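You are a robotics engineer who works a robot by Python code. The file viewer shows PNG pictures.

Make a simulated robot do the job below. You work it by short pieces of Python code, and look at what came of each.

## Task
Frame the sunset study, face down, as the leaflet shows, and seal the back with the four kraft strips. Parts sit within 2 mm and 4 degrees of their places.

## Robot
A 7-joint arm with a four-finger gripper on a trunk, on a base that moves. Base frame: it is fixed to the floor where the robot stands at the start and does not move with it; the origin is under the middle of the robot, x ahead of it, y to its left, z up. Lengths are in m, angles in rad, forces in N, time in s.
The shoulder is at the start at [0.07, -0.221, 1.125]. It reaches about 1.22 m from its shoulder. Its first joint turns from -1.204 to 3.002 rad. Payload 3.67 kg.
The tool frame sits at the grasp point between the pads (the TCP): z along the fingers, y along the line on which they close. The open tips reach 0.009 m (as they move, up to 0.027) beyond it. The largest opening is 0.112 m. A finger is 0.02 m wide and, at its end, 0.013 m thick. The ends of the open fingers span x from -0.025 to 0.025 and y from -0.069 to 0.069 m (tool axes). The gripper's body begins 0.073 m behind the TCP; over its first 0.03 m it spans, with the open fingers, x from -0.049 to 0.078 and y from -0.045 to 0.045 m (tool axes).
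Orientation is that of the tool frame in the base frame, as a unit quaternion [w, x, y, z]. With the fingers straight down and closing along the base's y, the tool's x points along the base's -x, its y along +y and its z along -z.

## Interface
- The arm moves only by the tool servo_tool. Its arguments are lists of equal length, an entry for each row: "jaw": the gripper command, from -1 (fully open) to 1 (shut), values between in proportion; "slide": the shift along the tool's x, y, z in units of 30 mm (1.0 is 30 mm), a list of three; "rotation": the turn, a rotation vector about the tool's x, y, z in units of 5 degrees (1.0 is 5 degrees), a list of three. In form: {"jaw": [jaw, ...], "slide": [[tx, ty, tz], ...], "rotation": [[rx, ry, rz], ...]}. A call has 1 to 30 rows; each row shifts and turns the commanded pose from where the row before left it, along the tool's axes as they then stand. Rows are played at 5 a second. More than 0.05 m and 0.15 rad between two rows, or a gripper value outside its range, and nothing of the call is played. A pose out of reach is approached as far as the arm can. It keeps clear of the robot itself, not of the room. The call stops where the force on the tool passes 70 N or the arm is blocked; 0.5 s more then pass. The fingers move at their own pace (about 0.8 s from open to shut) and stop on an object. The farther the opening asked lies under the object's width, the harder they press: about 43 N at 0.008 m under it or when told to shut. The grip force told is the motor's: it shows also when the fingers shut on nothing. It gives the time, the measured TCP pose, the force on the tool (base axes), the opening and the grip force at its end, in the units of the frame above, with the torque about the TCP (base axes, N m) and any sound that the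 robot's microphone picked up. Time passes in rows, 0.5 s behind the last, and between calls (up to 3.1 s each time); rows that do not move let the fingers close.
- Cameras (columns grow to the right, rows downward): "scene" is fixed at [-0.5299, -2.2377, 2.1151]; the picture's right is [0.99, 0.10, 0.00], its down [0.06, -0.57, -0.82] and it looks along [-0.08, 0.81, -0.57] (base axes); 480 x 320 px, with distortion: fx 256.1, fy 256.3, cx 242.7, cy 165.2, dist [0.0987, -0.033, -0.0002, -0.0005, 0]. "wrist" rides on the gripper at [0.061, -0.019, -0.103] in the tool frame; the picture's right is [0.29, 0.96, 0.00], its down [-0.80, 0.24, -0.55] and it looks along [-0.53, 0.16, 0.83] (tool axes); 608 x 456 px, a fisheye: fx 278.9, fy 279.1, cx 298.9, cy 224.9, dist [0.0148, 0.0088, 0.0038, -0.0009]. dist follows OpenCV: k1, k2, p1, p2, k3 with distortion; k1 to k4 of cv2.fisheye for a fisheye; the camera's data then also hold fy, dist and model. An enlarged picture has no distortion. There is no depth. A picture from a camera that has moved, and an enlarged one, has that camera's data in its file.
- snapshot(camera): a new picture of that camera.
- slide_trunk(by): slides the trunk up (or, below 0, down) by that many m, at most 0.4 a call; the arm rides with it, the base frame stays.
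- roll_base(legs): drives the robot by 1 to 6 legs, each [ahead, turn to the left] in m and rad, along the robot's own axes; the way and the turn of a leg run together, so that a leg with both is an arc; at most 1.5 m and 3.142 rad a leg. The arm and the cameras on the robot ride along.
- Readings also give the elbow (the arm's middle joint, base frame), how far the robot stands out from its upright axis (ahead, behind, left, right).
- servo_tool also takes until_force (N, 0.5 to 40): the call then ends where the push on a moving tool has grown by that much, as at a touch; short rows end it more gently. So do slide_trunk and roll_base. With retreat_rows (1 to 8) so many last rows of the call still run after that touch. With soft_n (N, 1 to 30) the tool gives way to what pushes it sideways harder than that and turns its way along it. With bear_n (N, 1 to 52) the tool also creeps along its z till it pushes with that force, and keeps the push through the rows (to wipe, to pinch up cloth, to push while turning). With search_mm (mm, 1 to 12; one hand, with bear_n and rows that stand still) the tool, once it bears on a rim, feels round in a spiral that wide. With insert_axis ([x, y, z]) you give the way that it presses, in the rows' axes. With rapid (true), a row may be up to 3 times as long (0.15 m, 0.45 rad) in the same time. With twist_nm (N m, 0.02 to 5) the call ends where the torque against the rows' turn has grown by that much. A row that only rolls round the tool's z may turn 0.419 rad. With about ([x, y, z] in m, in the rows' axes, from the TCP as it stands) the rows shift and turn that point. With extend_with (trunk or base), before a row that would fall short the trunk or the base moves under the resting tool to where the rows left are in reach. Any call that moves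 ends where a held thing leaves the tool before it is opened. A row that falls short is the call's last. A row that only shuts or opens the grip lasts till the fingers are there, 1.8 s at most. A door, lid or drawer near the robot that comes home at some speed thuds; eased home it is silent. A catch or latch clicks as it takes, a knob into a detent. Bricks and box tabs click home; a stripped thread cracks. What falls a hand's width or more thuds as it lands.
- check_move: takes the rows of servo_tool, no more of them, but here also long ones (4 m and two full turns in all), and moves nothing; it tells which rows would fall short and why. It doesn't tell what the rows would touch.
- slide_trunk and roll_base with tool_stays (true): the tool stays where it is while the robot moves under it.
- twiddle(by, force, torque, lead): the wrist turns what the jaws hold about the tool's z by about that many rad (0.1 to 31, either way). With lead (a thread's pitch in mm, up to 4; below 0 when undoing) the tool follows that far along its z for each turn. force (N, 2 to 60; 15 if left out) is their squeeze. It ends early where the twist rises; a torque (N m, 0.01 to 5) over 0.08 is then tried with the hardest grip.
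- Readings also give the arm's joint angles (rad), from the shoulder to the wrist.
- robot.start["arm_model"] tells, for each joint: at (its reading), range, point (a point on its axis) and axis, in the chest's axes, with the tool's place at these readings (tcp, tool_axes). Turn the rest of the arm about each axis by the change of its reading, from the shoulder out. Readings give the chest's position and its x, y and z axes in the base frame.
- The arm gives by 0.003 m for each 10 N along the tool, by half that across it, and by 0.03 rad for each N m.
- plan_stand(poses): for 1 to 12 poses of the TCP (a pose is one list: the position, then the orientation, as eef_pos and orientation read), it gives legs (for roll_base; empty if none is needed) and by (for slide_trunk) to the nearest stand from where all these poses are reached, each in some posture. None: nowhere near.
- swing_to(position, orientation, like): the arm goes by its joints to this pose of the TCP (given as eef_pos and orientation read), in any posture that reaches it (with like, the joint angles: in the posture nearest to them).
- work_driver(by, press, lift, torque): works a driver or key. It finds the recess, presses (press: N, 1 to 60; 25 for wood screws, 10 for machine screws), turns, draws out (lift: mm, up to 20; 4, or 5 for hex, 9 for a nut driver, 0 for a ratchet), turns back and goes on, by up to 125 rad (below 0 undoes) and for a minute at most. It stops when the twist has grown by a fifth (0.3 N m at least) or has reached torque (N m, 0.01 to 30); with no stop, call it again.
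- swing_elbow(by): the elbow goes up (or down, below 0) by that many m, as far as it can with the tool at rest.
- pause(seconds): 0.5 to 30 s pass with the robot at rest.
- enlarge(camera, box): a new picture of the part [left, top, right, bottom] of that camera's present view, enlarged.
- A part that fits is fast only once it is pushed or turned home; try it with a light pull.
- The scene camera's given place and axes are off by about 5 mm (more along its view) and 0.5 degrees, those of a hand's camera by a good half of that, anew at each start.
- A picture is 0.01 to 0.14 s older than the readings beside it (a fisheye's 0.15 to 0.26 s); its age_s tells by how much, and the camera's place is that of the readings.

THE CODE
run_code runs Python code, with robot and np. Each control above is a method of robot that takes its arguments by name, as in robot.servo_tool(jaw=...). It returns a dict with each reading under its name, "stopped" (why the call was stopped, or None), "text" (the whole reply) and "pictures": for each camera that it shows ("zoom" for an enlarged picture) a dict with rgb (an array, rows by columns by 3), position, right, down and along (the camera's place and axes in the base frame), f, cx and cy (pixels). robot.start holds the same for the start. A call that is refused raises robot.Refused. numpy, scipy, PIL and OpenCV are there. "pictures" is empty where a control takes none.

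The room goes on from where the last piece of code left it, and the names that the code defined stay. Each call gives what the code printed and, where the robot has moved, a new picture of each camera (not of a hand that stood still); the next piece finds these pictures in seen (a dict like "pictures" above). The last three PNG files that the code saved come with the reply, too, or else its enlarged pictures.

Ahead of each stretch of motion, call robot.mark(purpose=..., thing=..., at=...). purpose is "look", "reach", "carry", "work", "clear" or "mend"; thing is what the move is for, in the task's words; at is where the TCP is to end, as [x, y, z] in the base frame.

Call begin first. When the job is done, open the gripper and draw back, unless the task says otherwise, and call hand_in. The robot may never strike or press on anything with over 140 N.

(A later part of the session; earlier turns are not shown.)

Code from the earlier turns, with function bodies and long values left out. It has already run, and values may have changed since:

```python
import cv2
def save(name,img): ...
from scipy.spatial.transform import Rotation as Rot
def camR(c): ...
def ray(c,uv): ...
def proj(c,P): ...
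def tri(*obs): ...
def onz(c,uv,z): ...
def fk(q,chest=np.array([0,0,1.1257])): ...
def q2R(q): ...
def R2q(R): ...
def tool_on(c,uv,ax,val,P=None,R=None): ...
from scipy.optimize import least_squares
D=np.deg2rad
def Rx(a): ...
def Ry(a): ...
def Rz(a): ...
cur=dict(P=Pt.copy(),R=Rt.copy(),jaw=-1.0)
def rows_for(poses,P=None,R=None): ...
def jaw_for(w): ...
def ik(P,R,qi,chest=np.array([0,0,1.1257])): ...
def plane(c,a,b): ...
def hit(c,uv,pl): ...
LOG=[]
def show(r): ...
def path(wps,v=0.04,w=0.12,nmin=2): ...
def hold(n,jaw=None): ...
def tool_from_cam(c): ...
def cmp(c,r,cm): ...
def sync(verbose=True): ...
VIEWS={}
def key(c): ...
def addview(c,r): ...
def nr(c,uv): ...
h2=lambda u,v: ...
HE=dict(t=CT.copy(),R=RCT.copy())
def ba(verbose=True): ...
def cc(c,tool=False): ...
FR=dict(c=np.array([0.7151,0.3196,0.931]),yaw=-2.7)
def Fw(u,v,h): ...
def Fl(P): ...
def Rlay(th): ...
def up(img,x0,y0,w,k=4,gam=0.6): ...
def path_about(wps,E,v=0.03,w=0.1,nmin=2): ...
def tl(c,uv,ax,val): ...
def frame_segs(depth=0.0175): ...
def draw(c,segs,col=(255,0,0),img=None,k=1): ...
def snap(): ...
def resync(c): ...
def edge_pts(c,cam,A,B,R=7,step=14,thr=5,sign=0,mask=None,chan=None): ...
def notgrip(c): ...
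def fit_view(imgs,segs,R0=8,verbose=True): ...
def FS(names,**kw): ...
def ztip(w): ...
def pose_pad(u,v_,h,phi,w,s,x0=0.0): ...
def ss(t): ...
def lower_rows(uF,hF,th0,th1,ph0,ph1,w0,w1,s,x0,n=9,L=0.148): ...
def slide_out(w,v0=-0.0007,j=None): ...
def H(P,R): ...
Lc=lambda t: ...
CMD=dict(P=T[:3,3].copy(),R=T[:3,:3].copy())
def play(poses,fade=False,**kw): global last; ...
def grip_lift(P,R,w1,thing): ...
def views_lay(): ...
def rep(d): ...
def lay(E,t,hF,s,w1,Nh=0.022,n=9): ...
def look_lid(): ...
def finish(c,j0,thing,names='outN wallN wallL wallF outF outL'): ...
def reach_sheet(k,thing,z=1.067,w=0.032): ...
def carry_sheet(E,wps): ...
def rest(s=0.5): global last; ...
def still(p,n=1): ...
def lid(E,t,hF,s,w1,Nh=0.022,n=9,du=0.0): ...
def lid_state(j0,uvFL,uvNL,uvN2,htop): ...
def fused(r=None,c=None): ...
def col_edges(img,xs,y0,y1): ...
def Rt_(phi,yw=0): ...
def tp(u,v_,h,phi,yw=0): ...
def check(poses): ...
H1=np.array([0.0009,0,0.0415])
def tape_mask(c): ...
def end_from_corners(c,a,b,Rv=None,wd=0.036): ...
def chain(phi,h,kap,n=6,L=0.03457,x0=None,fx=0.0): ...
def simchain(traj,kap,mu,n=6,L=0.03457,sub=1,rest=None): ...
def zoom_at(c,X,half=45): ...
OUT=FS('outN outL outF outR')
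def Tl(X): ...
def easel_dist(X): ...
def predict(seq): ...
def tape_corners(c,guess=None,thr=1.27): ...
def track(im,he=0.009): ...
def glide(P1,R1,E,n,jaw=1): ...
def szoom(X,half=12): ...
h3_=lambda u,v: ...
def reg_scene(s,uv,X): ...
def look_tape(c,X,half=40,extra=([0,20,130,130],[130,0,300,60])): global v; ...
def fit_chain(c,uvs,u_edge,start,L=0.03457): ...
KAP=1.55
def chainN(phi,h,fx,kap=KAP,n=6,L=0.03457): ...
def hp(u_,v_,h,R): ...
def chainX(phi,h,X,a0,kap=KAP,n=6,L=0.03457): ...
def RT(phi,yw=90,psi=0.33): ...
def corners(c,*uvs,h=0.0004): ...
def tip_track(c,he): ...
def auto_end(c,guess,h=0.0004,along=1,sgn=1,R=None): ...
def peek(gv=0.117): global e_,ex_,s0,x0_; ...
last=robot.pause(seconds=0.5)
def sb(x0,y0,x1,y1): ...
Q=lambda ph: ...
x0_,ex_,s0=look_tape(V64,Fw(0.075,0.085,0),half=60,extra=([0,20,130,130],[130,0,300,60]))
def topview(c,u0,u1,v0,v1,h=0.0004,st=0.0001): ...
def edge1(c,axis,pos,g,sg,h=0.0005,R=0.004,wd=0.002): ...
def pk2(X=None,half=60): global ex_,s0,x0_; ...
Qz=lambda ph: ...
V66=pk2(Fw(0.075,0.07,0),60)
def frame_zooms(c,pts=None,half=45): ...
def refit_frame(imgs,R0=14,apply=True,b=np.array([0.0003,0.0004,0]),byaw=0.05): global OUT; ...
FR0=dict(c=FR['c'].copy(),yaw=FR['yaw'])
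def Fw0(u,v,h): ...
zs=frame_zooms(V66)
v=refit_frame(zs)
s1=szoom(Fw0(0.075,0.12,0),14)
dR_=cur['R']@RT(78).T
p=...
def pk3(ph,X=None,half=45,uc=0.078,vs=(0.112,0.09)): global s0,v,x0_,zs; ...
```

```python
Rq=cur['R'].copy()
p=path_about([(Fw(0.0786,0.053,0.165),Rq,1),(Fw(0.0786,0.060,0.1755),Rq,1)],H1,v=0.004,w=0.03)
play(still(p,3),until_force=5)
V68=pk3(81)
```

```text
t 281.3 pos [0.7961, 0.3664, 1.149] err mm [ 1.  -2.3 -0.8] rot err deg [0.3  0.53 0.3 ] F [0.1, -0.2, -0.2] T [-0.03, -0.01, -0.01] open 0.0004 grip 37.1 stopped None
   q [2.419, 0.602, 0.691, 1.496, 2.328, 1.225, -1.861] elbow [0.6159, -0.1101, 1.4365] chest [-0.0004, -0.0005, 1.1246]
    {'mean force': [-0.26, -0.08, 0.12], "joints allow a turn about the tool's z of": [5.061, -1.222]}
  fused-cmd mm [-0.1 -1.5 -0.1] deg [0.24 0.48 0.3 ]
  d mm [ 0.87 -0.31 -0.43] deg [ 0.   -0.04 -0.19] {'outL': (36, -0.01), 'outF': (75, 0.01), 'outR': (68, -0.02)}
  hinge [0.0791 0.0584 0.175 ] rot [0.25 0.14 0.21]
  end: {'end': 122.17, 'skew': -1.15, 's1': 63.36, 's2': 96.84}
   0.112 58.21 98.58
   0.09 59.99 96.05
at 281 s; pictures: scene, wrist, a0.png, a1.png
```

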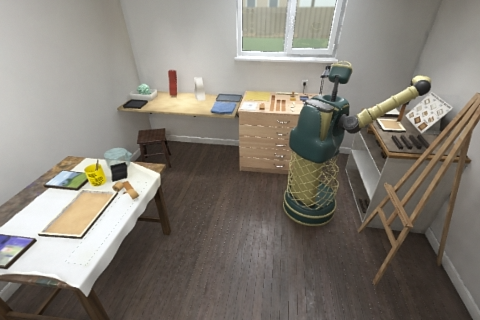

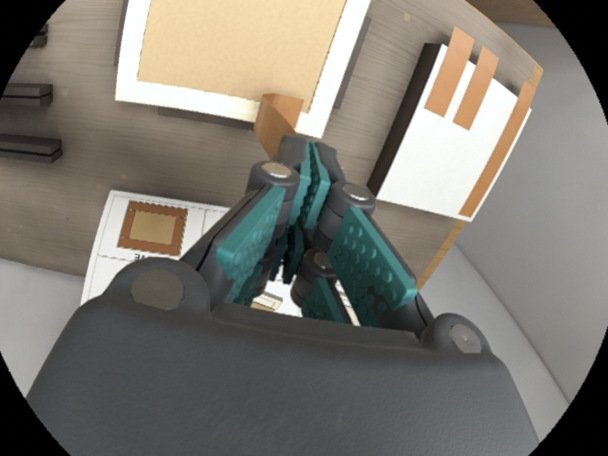

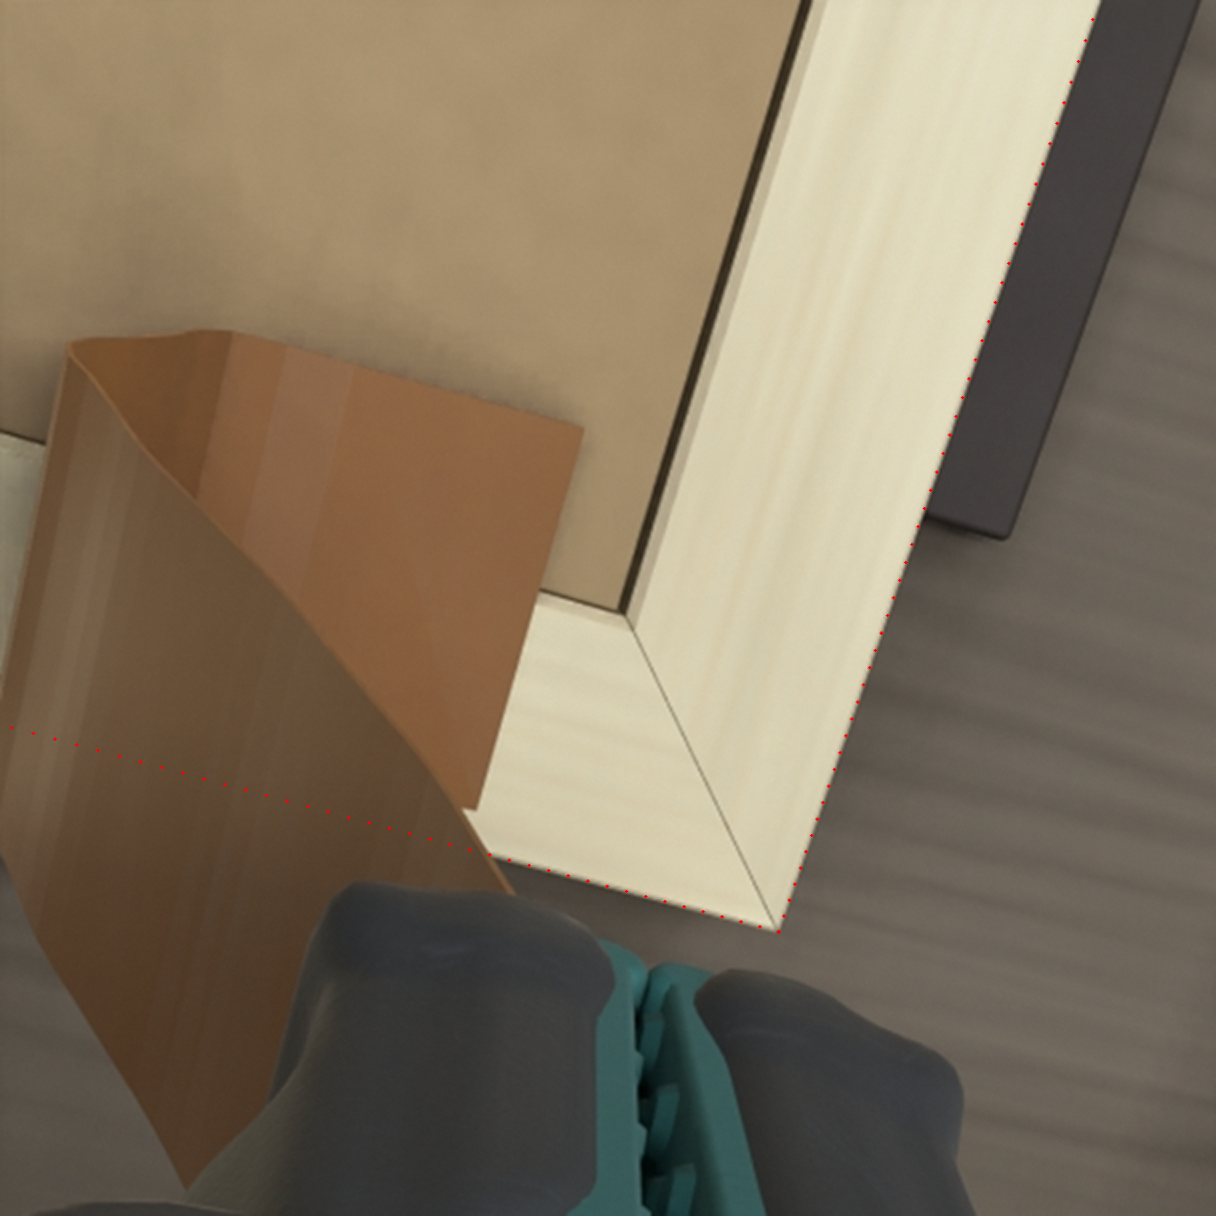

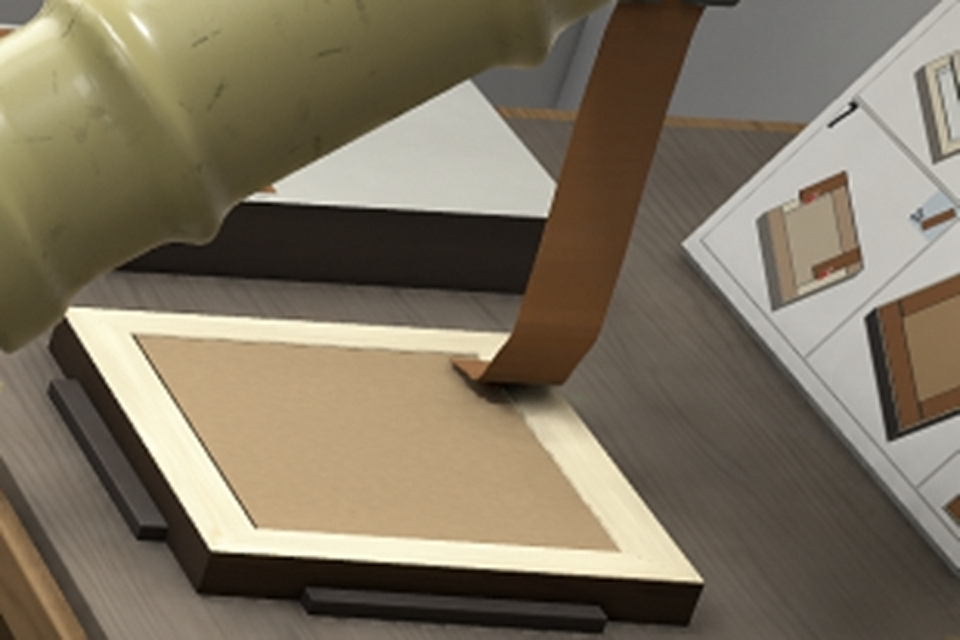

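```python
auto_end(x0_,(0.078,0.092))
print(edge1(x0_,1,0.088,0.093,1),edge1(x0_,1,0.068,0.093,1))
corners(x0_,(583,428),(476,810))
a0=np.deg2rad([95,95,92,80,55,20.])
for ph in (81,):
  for h in (0.185,0.18,0.175,0.172,0.169,0.1603):
    o=[]
    for X in (0.02,0.025,0.03,0.035,0.04,0.05,0.06,0.071):
        a,sol=chainX(ph,h,X,a0);o.append((round(float(np.rad2deg(a[-1]))),round(float(sol[1]/sol[0]),2)))
    print(ph,h,o)
```

```text
end: {'end': 95.19, 'skew': -38.99, 's1': 56.5, 's2': 100.58}
90.76 90.72
[[60.11, 90.53], [96.0, 90.79]] mid [78.05 90.66]
81 0.185 [(29, -0.29), (28, -0.28), (28, -0.27), (28, -0.25), (29, -0.22), (30, -0.15), (33, -0.02), (37, 0.36)]
81 0.18 [(21, -0.33), (21, -0.32), (21, -0.3), (21, -0.29), (21, -0.27), (23, -0.2), (25, -0.1), (28, 0.11)]
81 0.175 [(15, -0.36), (15, -0.35), (14, -0.34), (14, -0.32), (15, -0.3), (16, -0.24), (18, -0.16), (21, 0.0)]
81 0.172 [(11, -0.38), (11, -0.37), (11, -0.36), (11, -0.34), (11, -0.32), (12, -0.26), (14, -0.18), (17, -0.04)]
81 0.169 [(7, -0.4), (7, -0.39), (7, -0.38), (7, -0.36), (7, -0.34), (8, -0.28), (10, -0.2), (13, -0.08)]
81 0.1603 [(0, -0.45), (0, -0.44), (0, -0.43), (0, -0.41), (0, -0.39), (0, -0.34), (0, -0.26), (2, -0.15)]
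at 281 s; pictures: none, as the robot has not moved
```

```python
v=refit_frame([x0_]+zs);resync(V68);Rq=cur['R'].copy();print(Tl(H1))
p=path_about([(Fw(0.0791,0.076,0.177),Rq,1)],H1,v=0.003,w=0.03)
play(still(p,3))
V69=pk3(81);print(edge1(x0_,1,0.088,0.105,1,R=0.018))
```

```text
d mm [ 0.85 -0.31 -0.43] deg [ 0.   -0.05 -0.19] {'outL': (36, -0.01), 'outF': (75, 0.01), 'outR': (68, 0.01)}
  frame {'c': array([0.7124, 0.32  , 0.9333]), 'yaw': np.float64(-2.9232642545572527)}
[0.0791 0.0584 0.175 ]
t 283.6 pos [0.7962, 0.3847, 1.1518] err mm [-0.  -0.5  0.5] rot err deg [ 0.05  0.09 -0.05] F [0.2, -0.5, 0.0] T [-0.02, 0.02, 0.0] open 0.0004 grip 37.0 stopped None
   q [2.405, 0.565, 0.693, 1.457, 2.351, 1.225, -1.868] elbow [0.616, -0.0891, 1.4411] chest [0.0006, -0.0003, 1.1247]
    {'mean force': [0.01, -0.29, 0.01], "joints allow a turn about the tool's z of": [5.061, -1.222]}
  fused-cmd mm [0.2 0.3 1.4] deg [-0.01  0.01 -0.09]
  d mm [-1.39  0.78 -0.88] deg [ 0.02 -0.05  0.11] {'outL': (6, -0.52), 'outF': (96, 0.02), 'outR': (67, 0.01)}
  hinge [0.0779 0.0771 0.1775] rot [0.26 0.1  0.23]
  end: {'end': 121.47, 'skew': -5.17, 's1': 61.92, 's2': 99.32}
   0.112 60.71 99.27
   0.09 60.87 98.67
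120.85
at 284 s; pictures: scene, wrist, a0.png, a1.png
```

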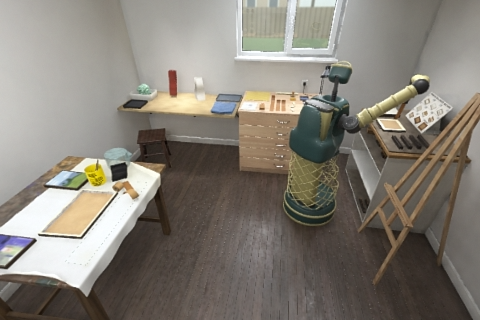

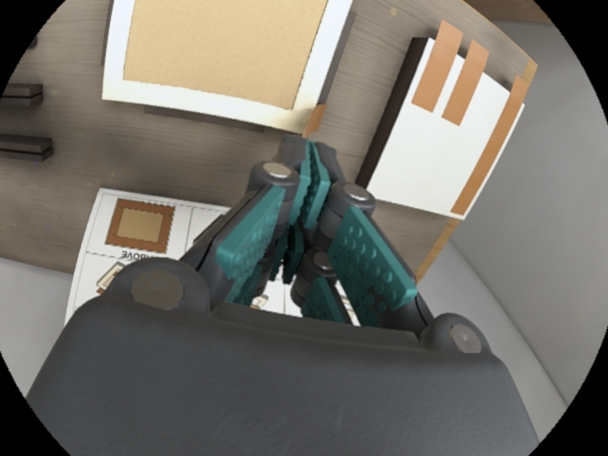

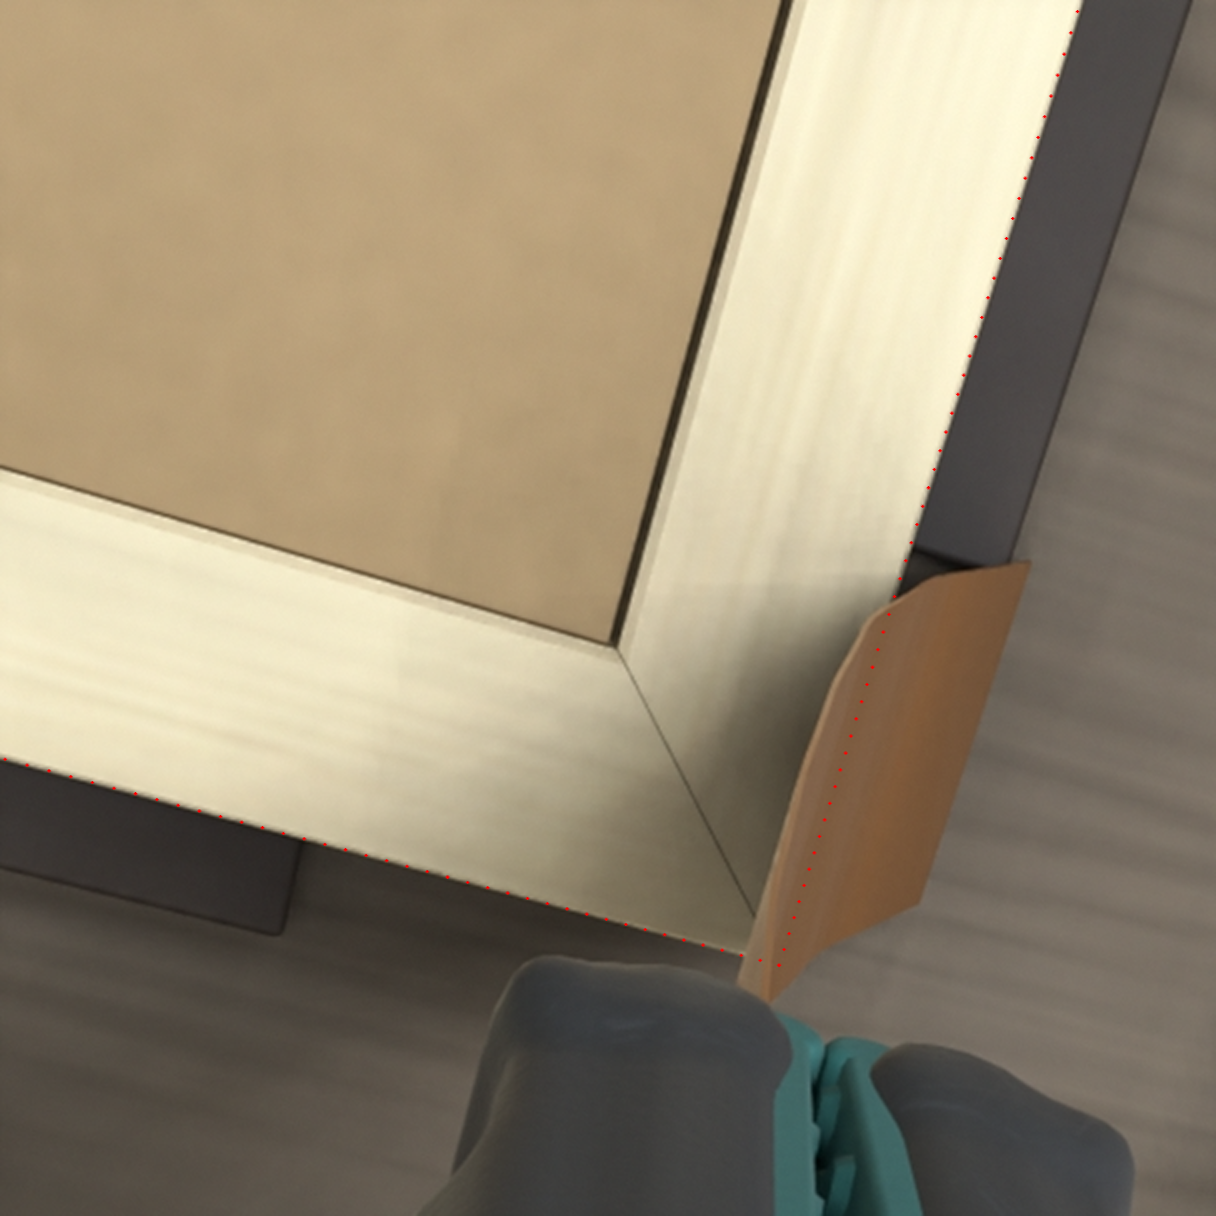

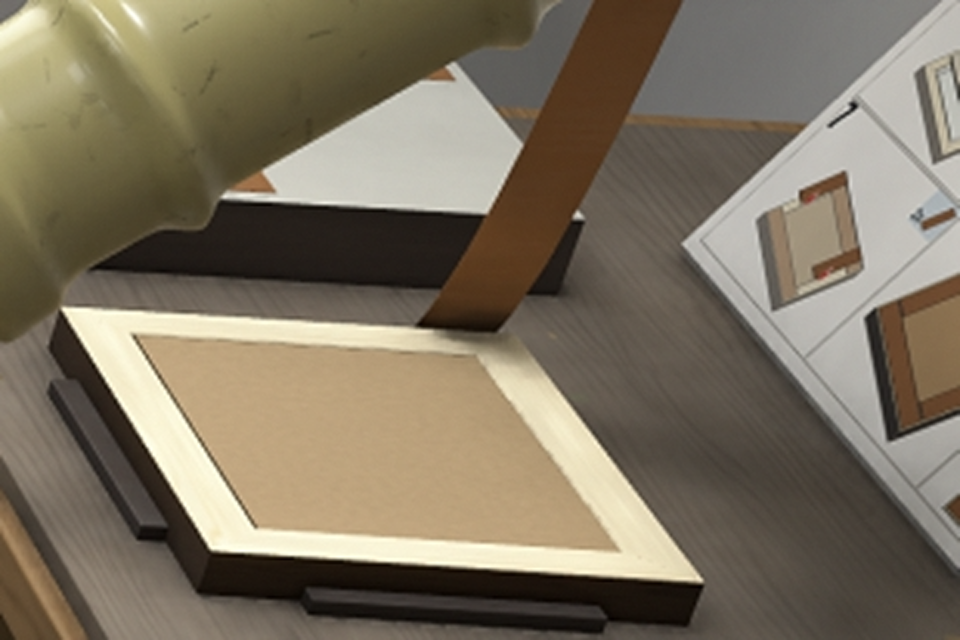

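```python
from scipy.optimize import fsolve
def drape(phi,h,d,mu,kap=KAP,n=6,L=0.03457,flat=False,a0=None):
    w=np.ones(n);w[-1]=1-d/L
    def f(x):
        a,N=x[:n],x[n];al=a[-1]
        fx,fz=(mu*N,N) if flat else (N*(np.sin(al)+mu*np.cos(al)),N*(np.cos(al)-mu*np.sin(al)))
        dd=np.diff(np.r_[D(phi),a]);g=kap*(dd-np.r_[dd[1:],0])-np.cos(a)*(np.arange(n,0,-1)-0.5)
        return np.r_[g+w*(fz*np.cos(a)+fx*np.sin(a)),(w*np.sin(a)).sum()-h/L]
    x=fsolve(f,np.r_[np.linspace(1.3,0.3,n),1.0]);return (w*np.cos(x[:n])).sum()*L,np.rad2deg(x[n-1]),x[n]
print('now',[tuple(np.round(drape(81,0.1775,d,m),3)) for d in (0.02,0.025,0.03) for m in (-0.3,0)])
for h in (0.175,0.17,0.165,0.16,0.155,0.15):
    print(h,'edge',[(int(d*1e3),round(drape(81,h,d,0.3)[0]*1e3,1),round(drape(81,h,d,0.3)[1])) for d in (0.02,0.015,0.01,0.005,0)],'top',[(m,round(drape(81,h,0,m,flat=True)[0]*1e3,1),round(drape(81,h,0,m,flat=True)[1])) for m in (0.3,0.15,0)])
corners(x0_,(1030,562),(919,903),h=-0.021)
```

```text
code130:9: RuntimeWarning: The iteration is not making good progress, as measured by the 
 improvement from the last five Jacobian evaluations.
  x=fsolve(f,np.r_[np.linspace(1.3,0.3,n),1.0]);return (w*np.cos(x[:n])).sum()*L,np.rad2deg(x[n-1]),x[n]
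code130:9: RuntimeWarning: The iteration is not making good progress, as measured by the 
 improvement from the last ten iterations.
  x=fsolve(f,np.r_[np.linspace(1.3,0.3,n),1.0]);return (w*np.cos(x[:n])).sum()*L,np.rad2deg(x[n-1]),x[n]
now [(np.float64(0.054), np.float64(58.414), np.float64(0.852)), (np.float64(0.055), np.float64(59.336), np.float64(0.812)), (np.float64(0.039), np.float64(70.047), np.float64(0.637)), (np.float64(0.039), np.float64(70.373), np.float64(0.622)), (np.float64(0.001), np.float64(90.306), np.float64(-0.012)), (np.float64(0.001), np.float64(90.287), np.float64(-0.012))]
0.175 edge [(20, np.float64(61.5), 56), (15, np.float64(71.4), 48), (10, np.float64(79.1), 41), (5, np.float64(85.2), 35), (0, np.float64(90.3), 30)] top [(0.3, np.float64(81.4), 25), (0.15, np.float64(77.2), 23), (0, np.float64(70.9), 21)]
0.17 edge [(20, np.float64(71.8), 50), (15, np.float64(79.7), 42), (10, np.float64(85.9), 35), (5, np.float64(90.8), 29), (0, np.float64(94.8), 24)] top [(0.3, np.float64(86.2), 20), (0.15, np.float64(81.7), 18), (0, np.float64(75.0), 15)]
0.165 edge [(20, np.float64(80.3), 44), (15, np.float64(86.6), 36), (10, np.float64(91.5), 29), (5, np.float64(95.2), 24), (0, np.float64(98.4), 19)] top [(0.3, np.float64(90.5), 15), (0.15, np.float64(85.6), 13), (0, np.float64(78.6), 10)]
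0.16 edge [(20, np.float64(87.4), 38), (15, np.float64(92.4), 30), (10, np.float64(96.0), 24), (5, np.float64(98.7), 18), (0, np.float64(100.9), 14)] top [(0.3, np.float64(94.4), 10), (0.15, np.float64(89.1), 8), (0, np.float64(81.8), 5)]
0.155 edge [(20, np.float64(93.4), 33), (15, np.float64(97.1), 25), (10, np.float64(99.6), 18), (5, np.float64(101.2), 13), (0, np.float64(102.5), 8)] top [(0.3, np.float64(97.9), 6), (0.15, np.float64(92.3), 4), (0, np.float64(84.7), 1)]
0.15 edge [(20, np.float64(98.5), 28), (15, np.float64(100.9), 19), (10, np.float64(102.0), 12), (5, np.float64(102.5), 7), (0, np.float64(103.0), 3)] top [(0.3, np.float64(101.1), 2), (0.15, np.float64(95.2), -1), (0, np.float64(87.2), -4)]
[[58.77, 143.62], [94.76, 143.89]] mid [ 76.77 143.75]
at 284 s; pictures: none, as the robot has not moved
```

```python
import warnings;warnings.filterwarnings('ignore')
for h in (0.19,0.194,0.197,0.2):
    print(h,[(m,round(float(drape(81,h,0,m)[0])*1e3,1)) for m in (0.33,0.1)],[(m,round(float(drape(81,h,0,m,flat=True)[0])*1e3,1)) for m in (0.33,0)])
Rq=RT(81)
p=path_about([(Fw(0.079,0.075,0.190),Rq,1),(Fw(0.073,0.073,0.1995),Rq,1),(Fw(0.066,0.068,0.183),Rq,1)],H1,v=0.003,w=0.03)
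play(still(p,3))
V70=pk3(81,uc=0.066);print(edge1(x0_,1,0.078,0.11,1,R=0.014))
```

```text
0.19 [(0.33, 70.3), (0.1, 69.0)] [(0.33, 63.3), (0, 54.5)]
0.194 [(0.33, 62.6), (0.1, 61.6)] [(0.33, 56.5), (0, 48.5)]
0.197 [(0.33, 55.7), (0.1, 54.9)] [(0.33, 50.6), (0, 43.3)]
0.2 [(0.33, 47.4), (0.1, 47.0)] [(0.33, 43.5), (0, 37.0)]
t 288.3 pos [0.7818, 0.3778, 1.1591] err mm [-0.8 -0.2  1.8] rot err deg [-0.18  0.04 -0.32] F [0.7, 0.2, 0.1] T [-0.01, 0.01, -0.02] open 0.0004 grip 37.2 stopped None
   q [2.426, 0.574, 0.696, 1.492, 2.342, 1.234, -1.836] elbow [0.6085, -0.1015, 1.4445] chest [0.0005, -0.0003, 1.1247]
    {'mean force': [-0.12, 0.11, -0.14], "joints allow a turn about the tool's z of": [5.061, -1.222]}
  fused-cmd mm [-0.6  0.9  1.8] deg [-0.19  0.1  -0.4 ]
  d mm [ 0.18  0.48 -1.36] deg [ 0.   -0.04  0.13] {'outL': (25, -0.17), 'outF': (60, 0.0), 'outR': (67, -0.0)}
  hinge [0.0655 0.0692 0.1834] rot [-0.19  0.07 -0.28]
  end: {'end': 116.22, 'skew': -0.29, 's1': 46.95, 's2': 82.98}
   0.112 47.22 83.37
   0.09 48.48 84.98
116.11
at 288 s; pictures: scene, wrist, a0.png, a1.png
```

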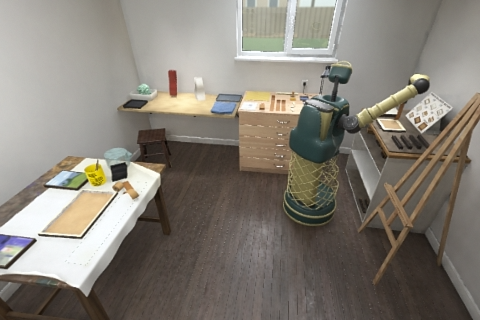

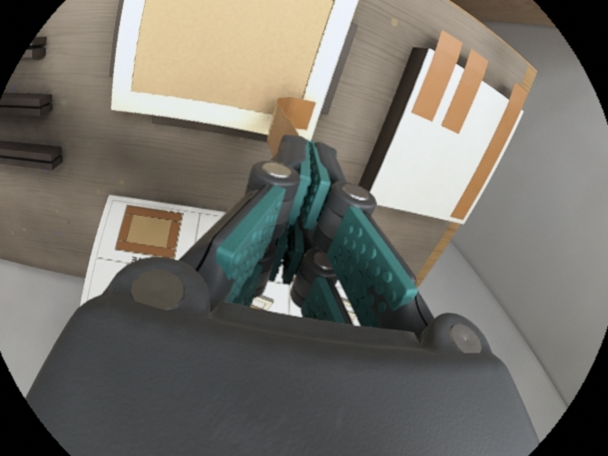

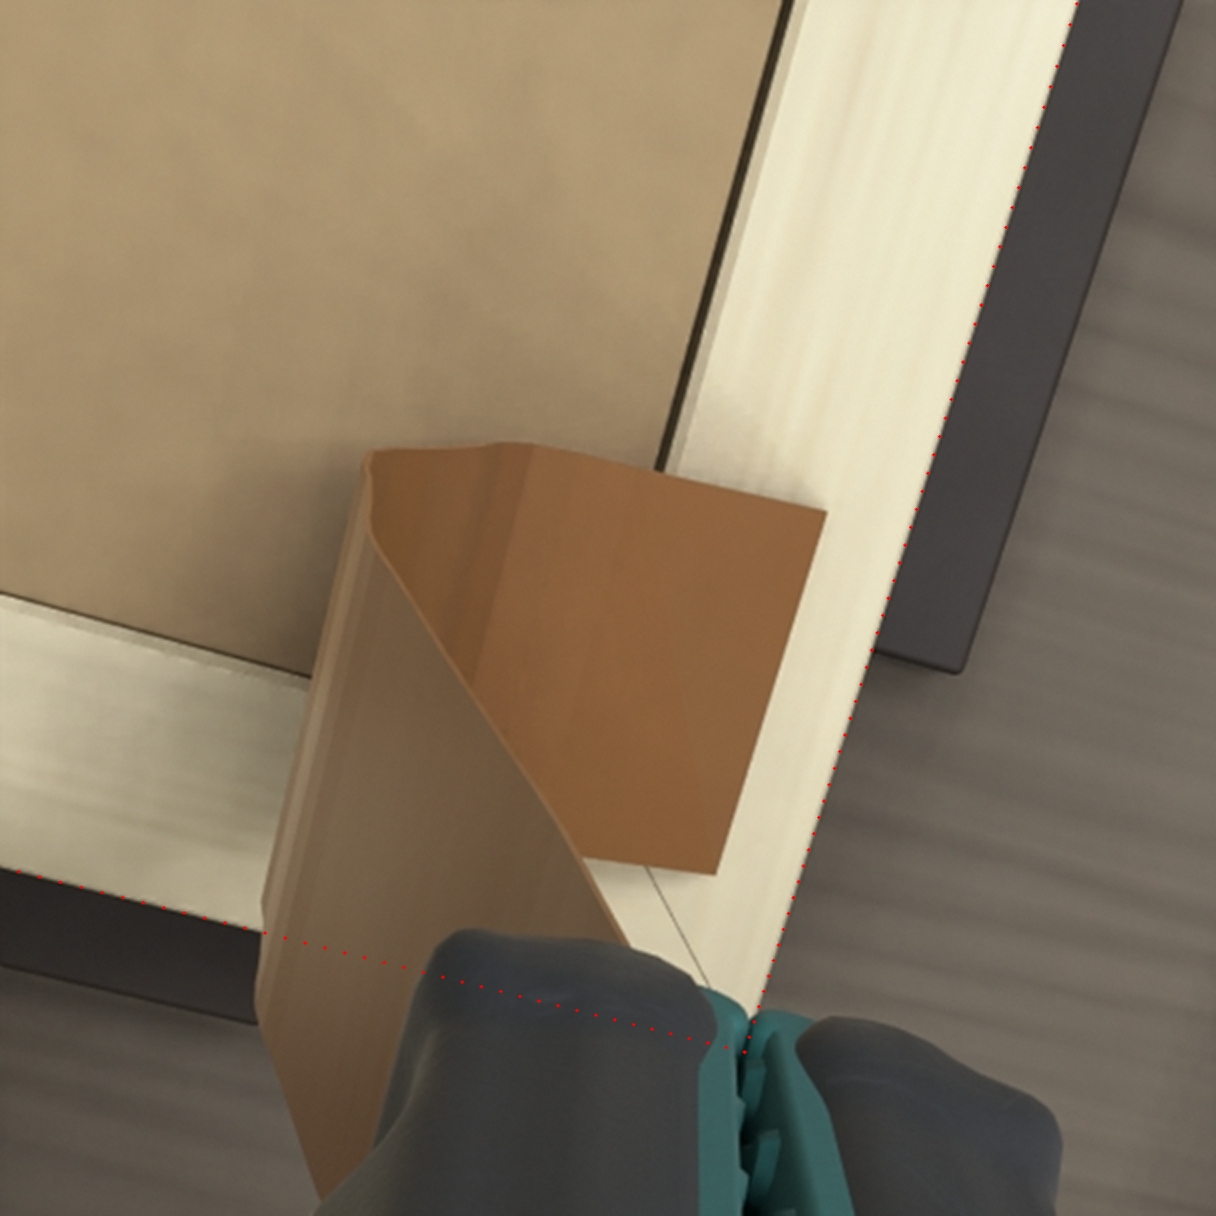

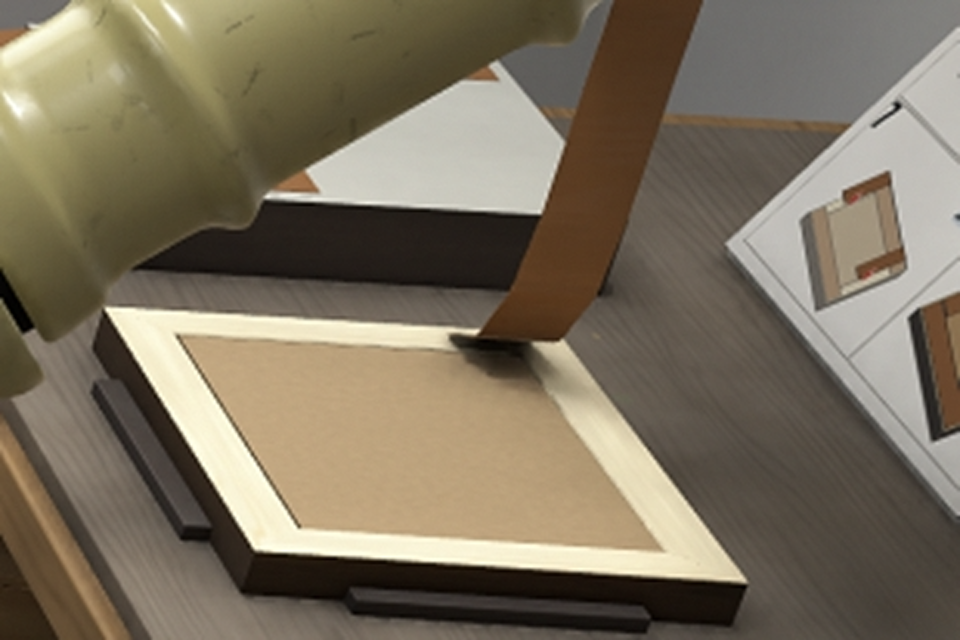

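```python
resync(V70)
robot.mark(purpose='carry',thing='long kraft strip',at=[float(x) for x in hp(0.078,-0.0864,0.002,RT(60))[0]])
p=path_about([(Fw(0.0745,0.0665,0.179),Rz(-0.1)@RT(81),1)],H1,v=0.003,w=0.03)
play(still(p,3))
V71=pk3(81,uc=0.0745)
```

```text
t 290.0 pos [0.7911, 0.375, 1.1541] err mm [ 0.1 -1.1  0.8] rot err deg [-0.07 -0.34  0.21] F [0.5, 0.6, 0.3] T [0.01, -0.01, 0.01] open 0.0004 grip 37.3 stopped None
   q [2.419, 0.583, 0.695, 1.485, 2.33, 1.23, -1.852] elbow [0.6145, -0.1035, 1.4424] chest [0.0004, -0.0002, 1.1247]
    {'mean force': [0.17, -0.16, -0.07], "joints allow a turn about the tool's z of": [5.061, -1.222]}
  fused-cmd mm [ 0.7 -0.3  1.3] deg [-0.12 -0.39  0.2 ]
  d mm [-0.37  0.17 -0.2 ] deg [-0.01 -0.02  0.1 ] {'outL': (34, -0.0), 'outF': (68, -0.0), 'outR': (68, 0.0)}
  hinge [0.0751 0.0663 0.1801] rot [-0.12 -0.41  0.2 ]
  end: {'end': 119.14, 'skew': 0.33, 's1': 57.65, 's2': 93.84}
   0.112 58.1 94.47
   0.09 59.39 89.19
at 290 s; pictures: scene, wrist, a0.png, a1.png
```

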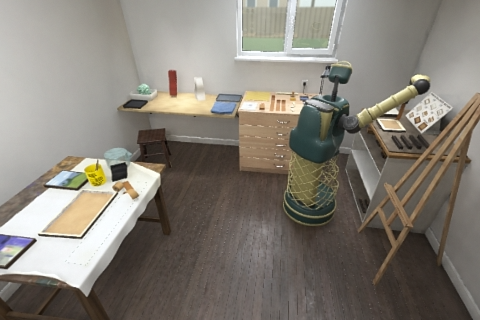

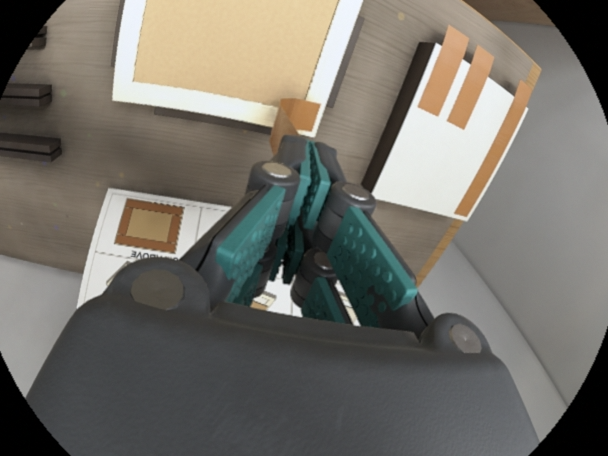

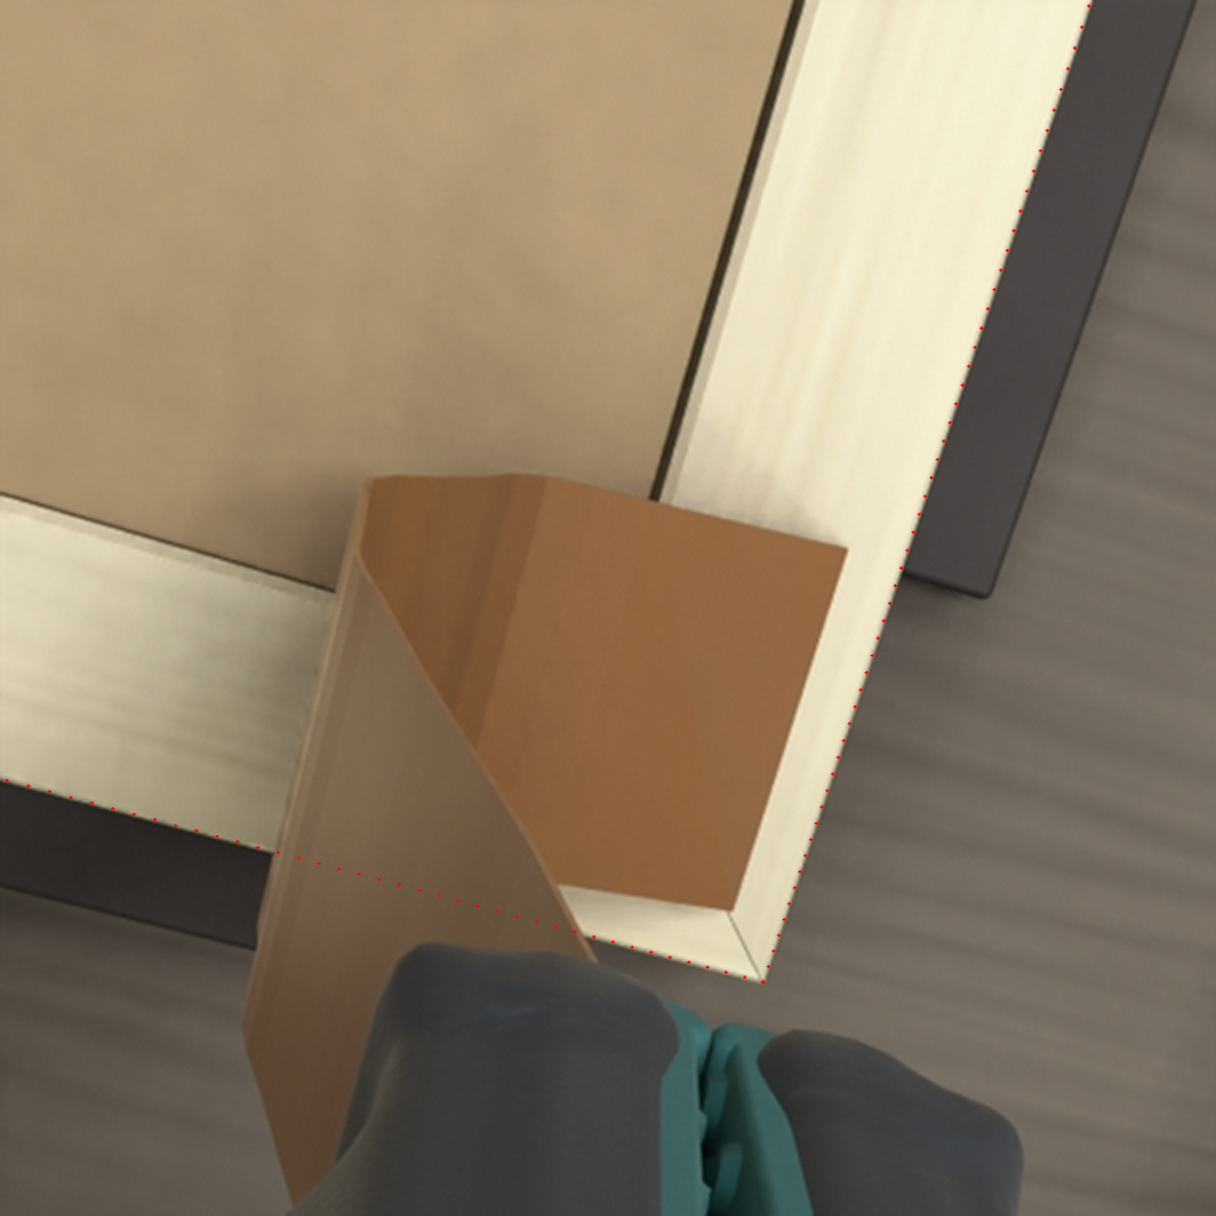

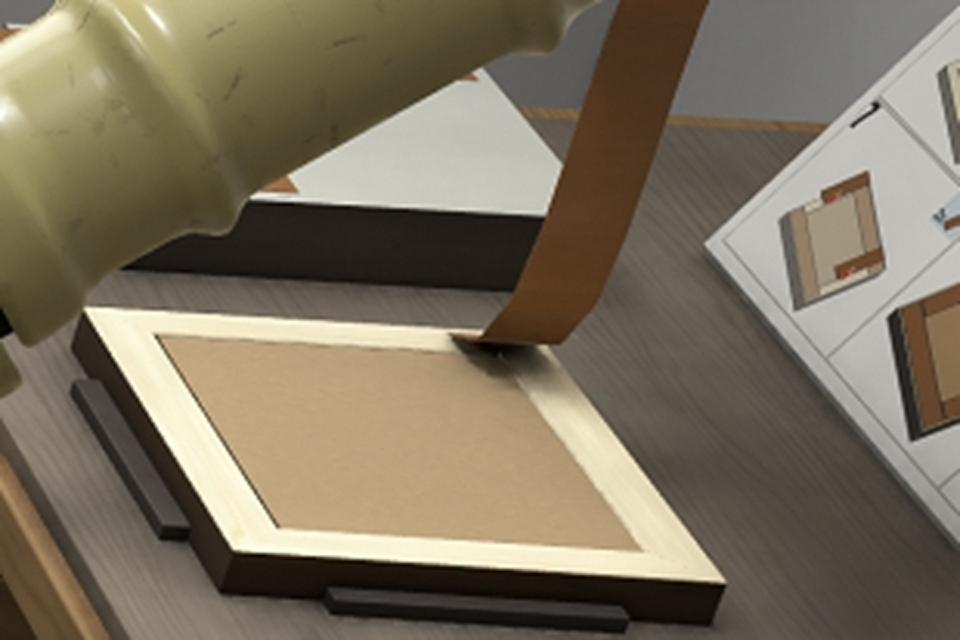

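```python
Vs=[globals()['V%d'%i] for i in range(54,72)]
L_=LOG[-18:]
nores={66,68,70}   # moves (to that view) made without a resync before
C=[None]*18;C[17]=(CMD['P'].copy(),CMD['R'].copy())
for k in range(17,0,-1):
    tg=L_[k][0];dP=C[k][0]-tg['P'];dR=C[k][1]@tg['R'].T
    if 54+k in nores: P0,R0=L_[k-1][0]['P'],L_[k-1][0]['R']
    else: w_=VIEWS[key(Vs[k-1])];P0,R0=w_['Pe'],w_['Re']
    C[k-1]=(P0+dP,dR@R0)
for k in range(18):
    w_=VIEWS[key(Vs[k])];q=np.array(L_[k][1]['joint angles']);dq=q-np.array(LOG[-19+k][1]['joint angles'])
    print(54+k,((w_['P']-C[k][0])*1e3).round(1),((w_['Pe']-C[k][0])*1e3).round(1),np.rad2deg(Rot.from_matrix(w_['R']@C[k][1].T).as_rotvec()).round(2),(dq*1e3).round().astype(int))
```

```text
54 [ 0.9  0.3 -1.8] [ 1.7  0.2 -1.8] [0.07 0.15 0.43] [ 43  14 -10  40  10   7   7]
55 [ 1.4  0.6 -1.9] [ 1.9  0.5 -2.4] [ 0.21 -0.15  0.09] [-22  -5   0  -7 -10 -19  11]
56 [ 1.1  0.6 -1. ] [ 1.5  0.6 -1.5] [ 0.23 -0.14  0.05] [ -9  -5   2 -21  -2   7  -9]
57 [ 1.   0.4 -1.1] [ 1.   0.4 -2.2] [ 0.21 -0.19  0.07] [ 0 -4  3  7  2 -6  9]
58 [ 0.7 -0.5 -2.8] [ 0.7 -0.2 -2.1] [-0.07 -0.01  0.18] [ 71 110 -10 136 -14 -96   5]
59 [ 1.4  0.5 -2.3] [ 2.4  0.4 -2.6] [ 0.1  -0.17  0.28] [ -76 -105   10 -150   10  103  -23]
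60 [ 1.5 -0.4 -1.3] [ 2.2 -0.3 -1.6] [ 0.15 -0.18  0.21] [3 0 2 5 0 2 4]
61 [ 0.6 -0.2 -1.6] [ 1.   0.2 -2.1] [-0.02  0.19  0.34] [  82  158   -9  217  -31 -197   38]
62 [ 2.  -0.9 -0.8] [ 2.3 -0.1 -1.4] [ 0.   -0.07  0.44] [ 23  61   0  62 -25 -72   7]
63 [ 2.1 -0.6 -1.9] [ 2.3 -0.5 -2.1] [ 0.05 -0.03  0.45] [-12  -4   2   4  -3 -12   7]
64 [ 3.5 -1.1 -1.4] [ 3.8 -0.2 -2.1] [0.11 0.04 0.22] [  90  318 -107  316 -159 -331   16]
65 [ 3.7  0.2 -0.6] [ 4.7  1.5 -1.6] [ 0.06 -0.29 -0.07] [ 6 -4 -3  7 -9 -7 14]
66 [1.8 0.2 0.2] [ 2.1  0.6 -1.8] [ 0.02 -0.44  0.11] [ -65 -192   59 -164   89  190    0]
67 [ 2.8 -0.8 -1.1] [ 3.  -1.1 -1.6] [ 0.22 -0.45  0.24] [-11 -75  30 -94  54  87 -16]
68 [ 1.9 -0.9 -1.9] [ 2.2 -0.5 -2.4] [0.25 0.07 0.46] [-17 -40  40 -77  35  54 -16]
69 [ 2.5 -0.2 -1. ] [ 1.1  0.6 -1.8] [0.25 0.04 0.42] [-14 -37   2 -39  23   0  -7]
70 [ 1.6  0.4 -0.6] [ 1.8  0.9 -2. ] [0.06 0.13 0.11] [21  9  3 35 -9  9 32]
71 [ 2.5  0.6 -0.6] [ 2.1  0.7 -0.8] [-0.05 -0.3   0.44] [ -7   9  -1  -7 -12  -4 -16]
at 290 s; pictures: none, as the robot has not moved
```

```python
def RT(phi,yw=90,psi=0.18): return Rz(-0.1)@Rt_(phi,yw)@Ry(psi)
resync(V71);Rq=cur['R'].copy()
p=path_about([(Fw(0.0751,0.067,0.173),Rq,1),(Fw(0.0776,0.067,0.1705),Rq,1)],H1,v=0.003,w=0.03)
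play(still(p,3))
V72=pk3(81)
```

```text
t 291.9 pos [0.7935, 0.3749, 1.1447] err mm [-0.4 -1.6 -0.1] rot err deg [ 0.05  0.07 -0.08] F [-0.6, 0.0, -0.3] T [-0.02, -0.01, 0.0] open 0.0004 grip 37.3 stopped None
   q [2.414, 0.581, 0.682, 1.491, 2.332, 1.213, -1.855] elbow [0.6139, -0.0988, 1.4396] chest [-0.0004, -0.0008, 1.124]
    {'mean force': [-0.12, 0.22, -0.15], "joints allow a turn about the tool's z of": [5.061, -1.222]}
  fused-cmd mm [-0.4 -1.6  0. ] deg [-1.2   0.31 -0.52]
  d mm [ 0.38 -0.02  0.  ] deg [-0.   -0.    0.21] {'outF': (68, 0.01)}
  hinge [0.0775 0.0645 0.1704] rot [-1.31  0.05  0.01]
  end: {'end': 117.66, 'skew': -0.06, 's1': 59.67, 's2': 95.76}
   0.112 59.81 95.9
   0.09 59.59 97.13
at 292 s; pictures: scene, wrist, a0.png, a1.png
```

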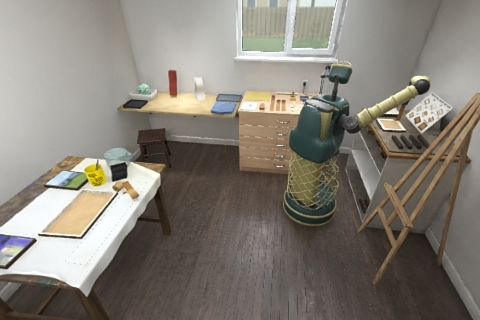

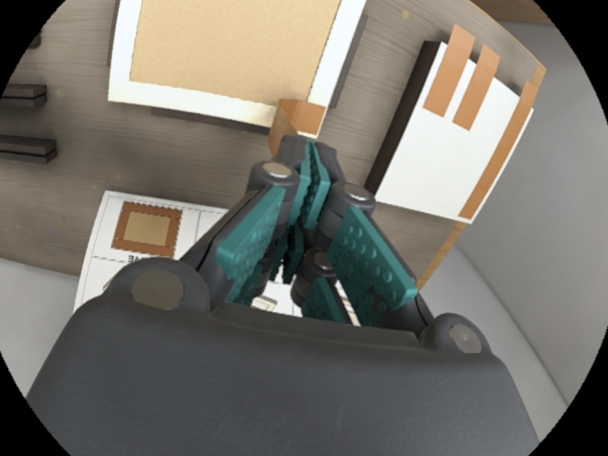

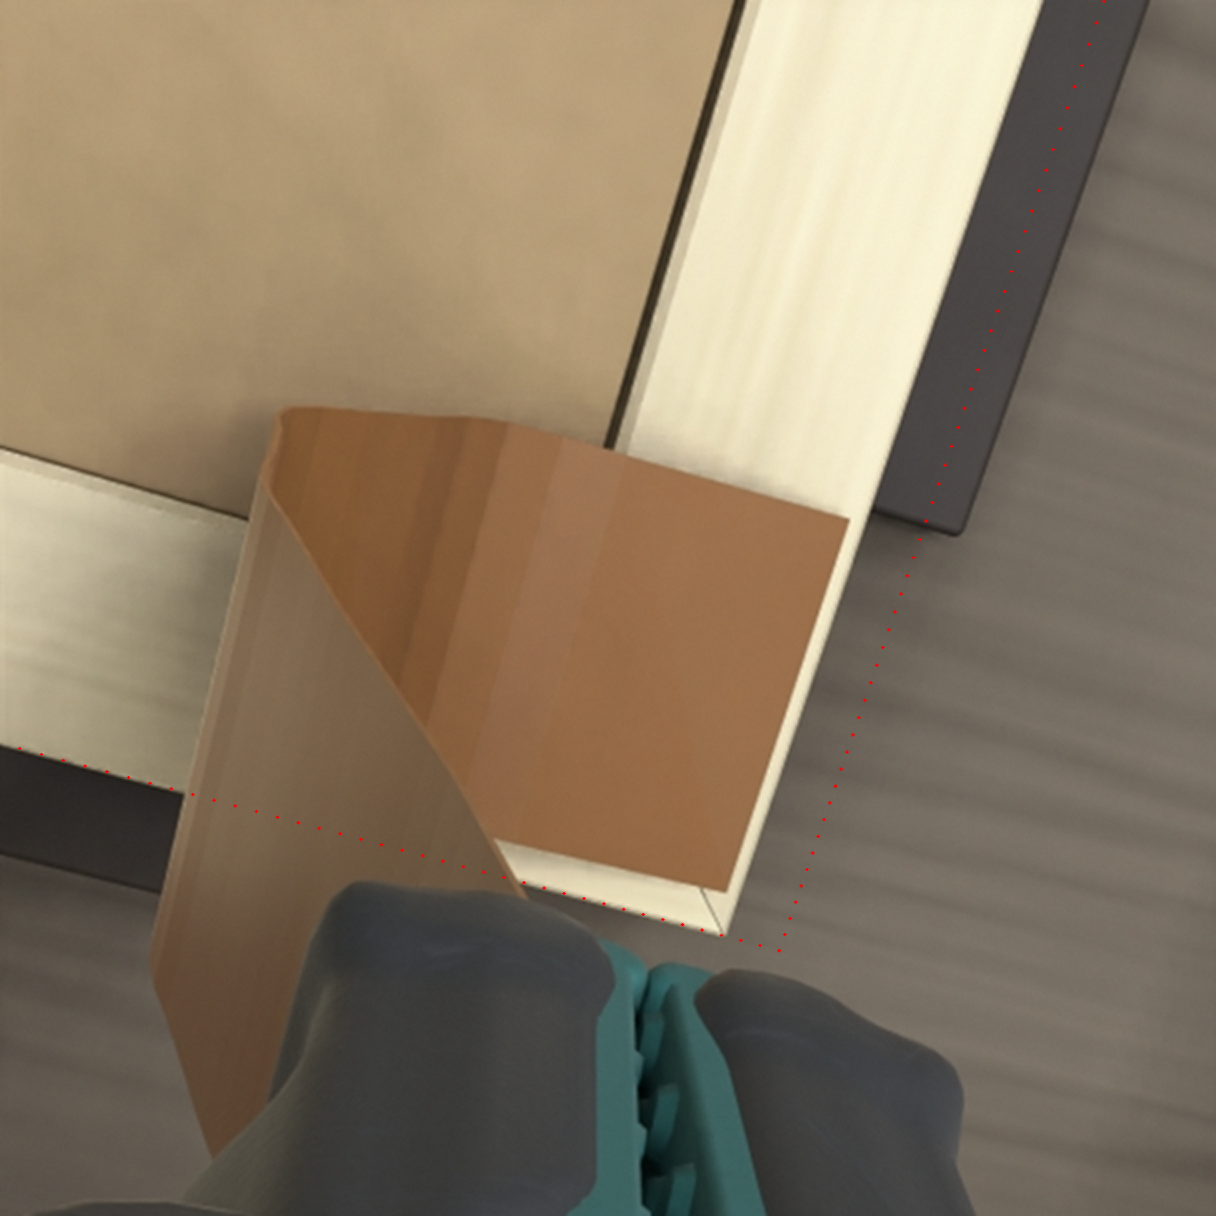

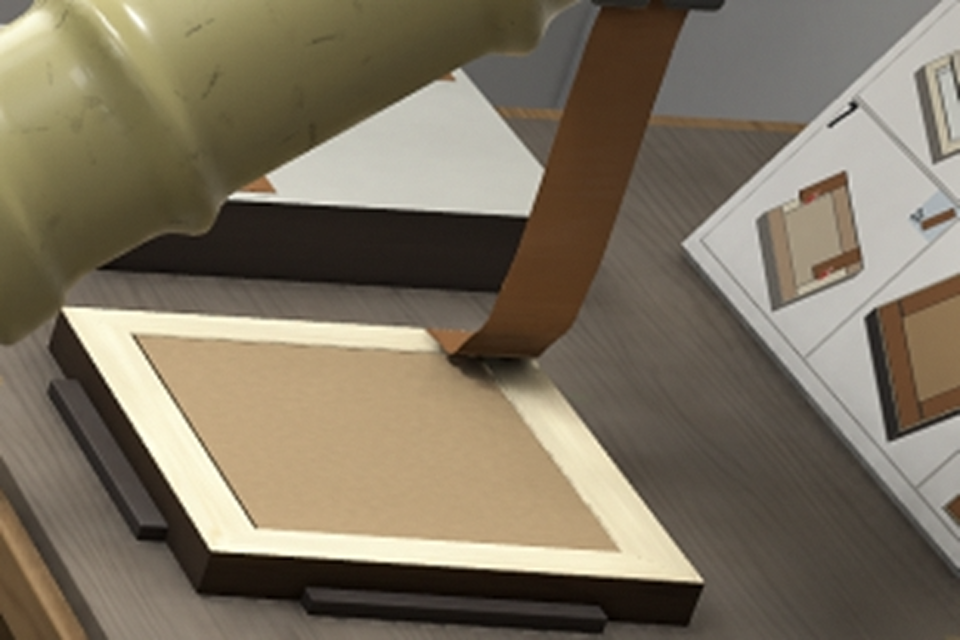

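```python
def snap():
    c=robot.snapshot(camera='wrist')['pictures']['wrist']
    VIEWS.pop(key(c),None);addview(c,last)
    v=VIEWS[key(c)];print('  fused-cmd mm',((v['P']-cur['P'])*1e3).round(1),'deg',np.rad2deg(Rot.from_matrix(v['R']@cur['R'].T).as_rotvec()).round(2));return c
V72=pk3(81)
```

```text
  fused-cmd mm [-0.4 -1.6  0. ] deg [-1.2   0.31 -0.52]
  d mm [ 0.38 -0.02  0.  ] deg [-0.   -0.    0.21] {'outF': (71, 0.0)}
  hinge [0.0775 0.0645 0.1704] rot [-1.31  0.05  0.01]
  end: {'end': 117.66, 'skew': -0.06, 's1': 59.67, 's2': 95.76}
   0.112 59.8 95.89
   0.09 59.88 97.31
at 292 s; pictures: a0.png, a1.png
```

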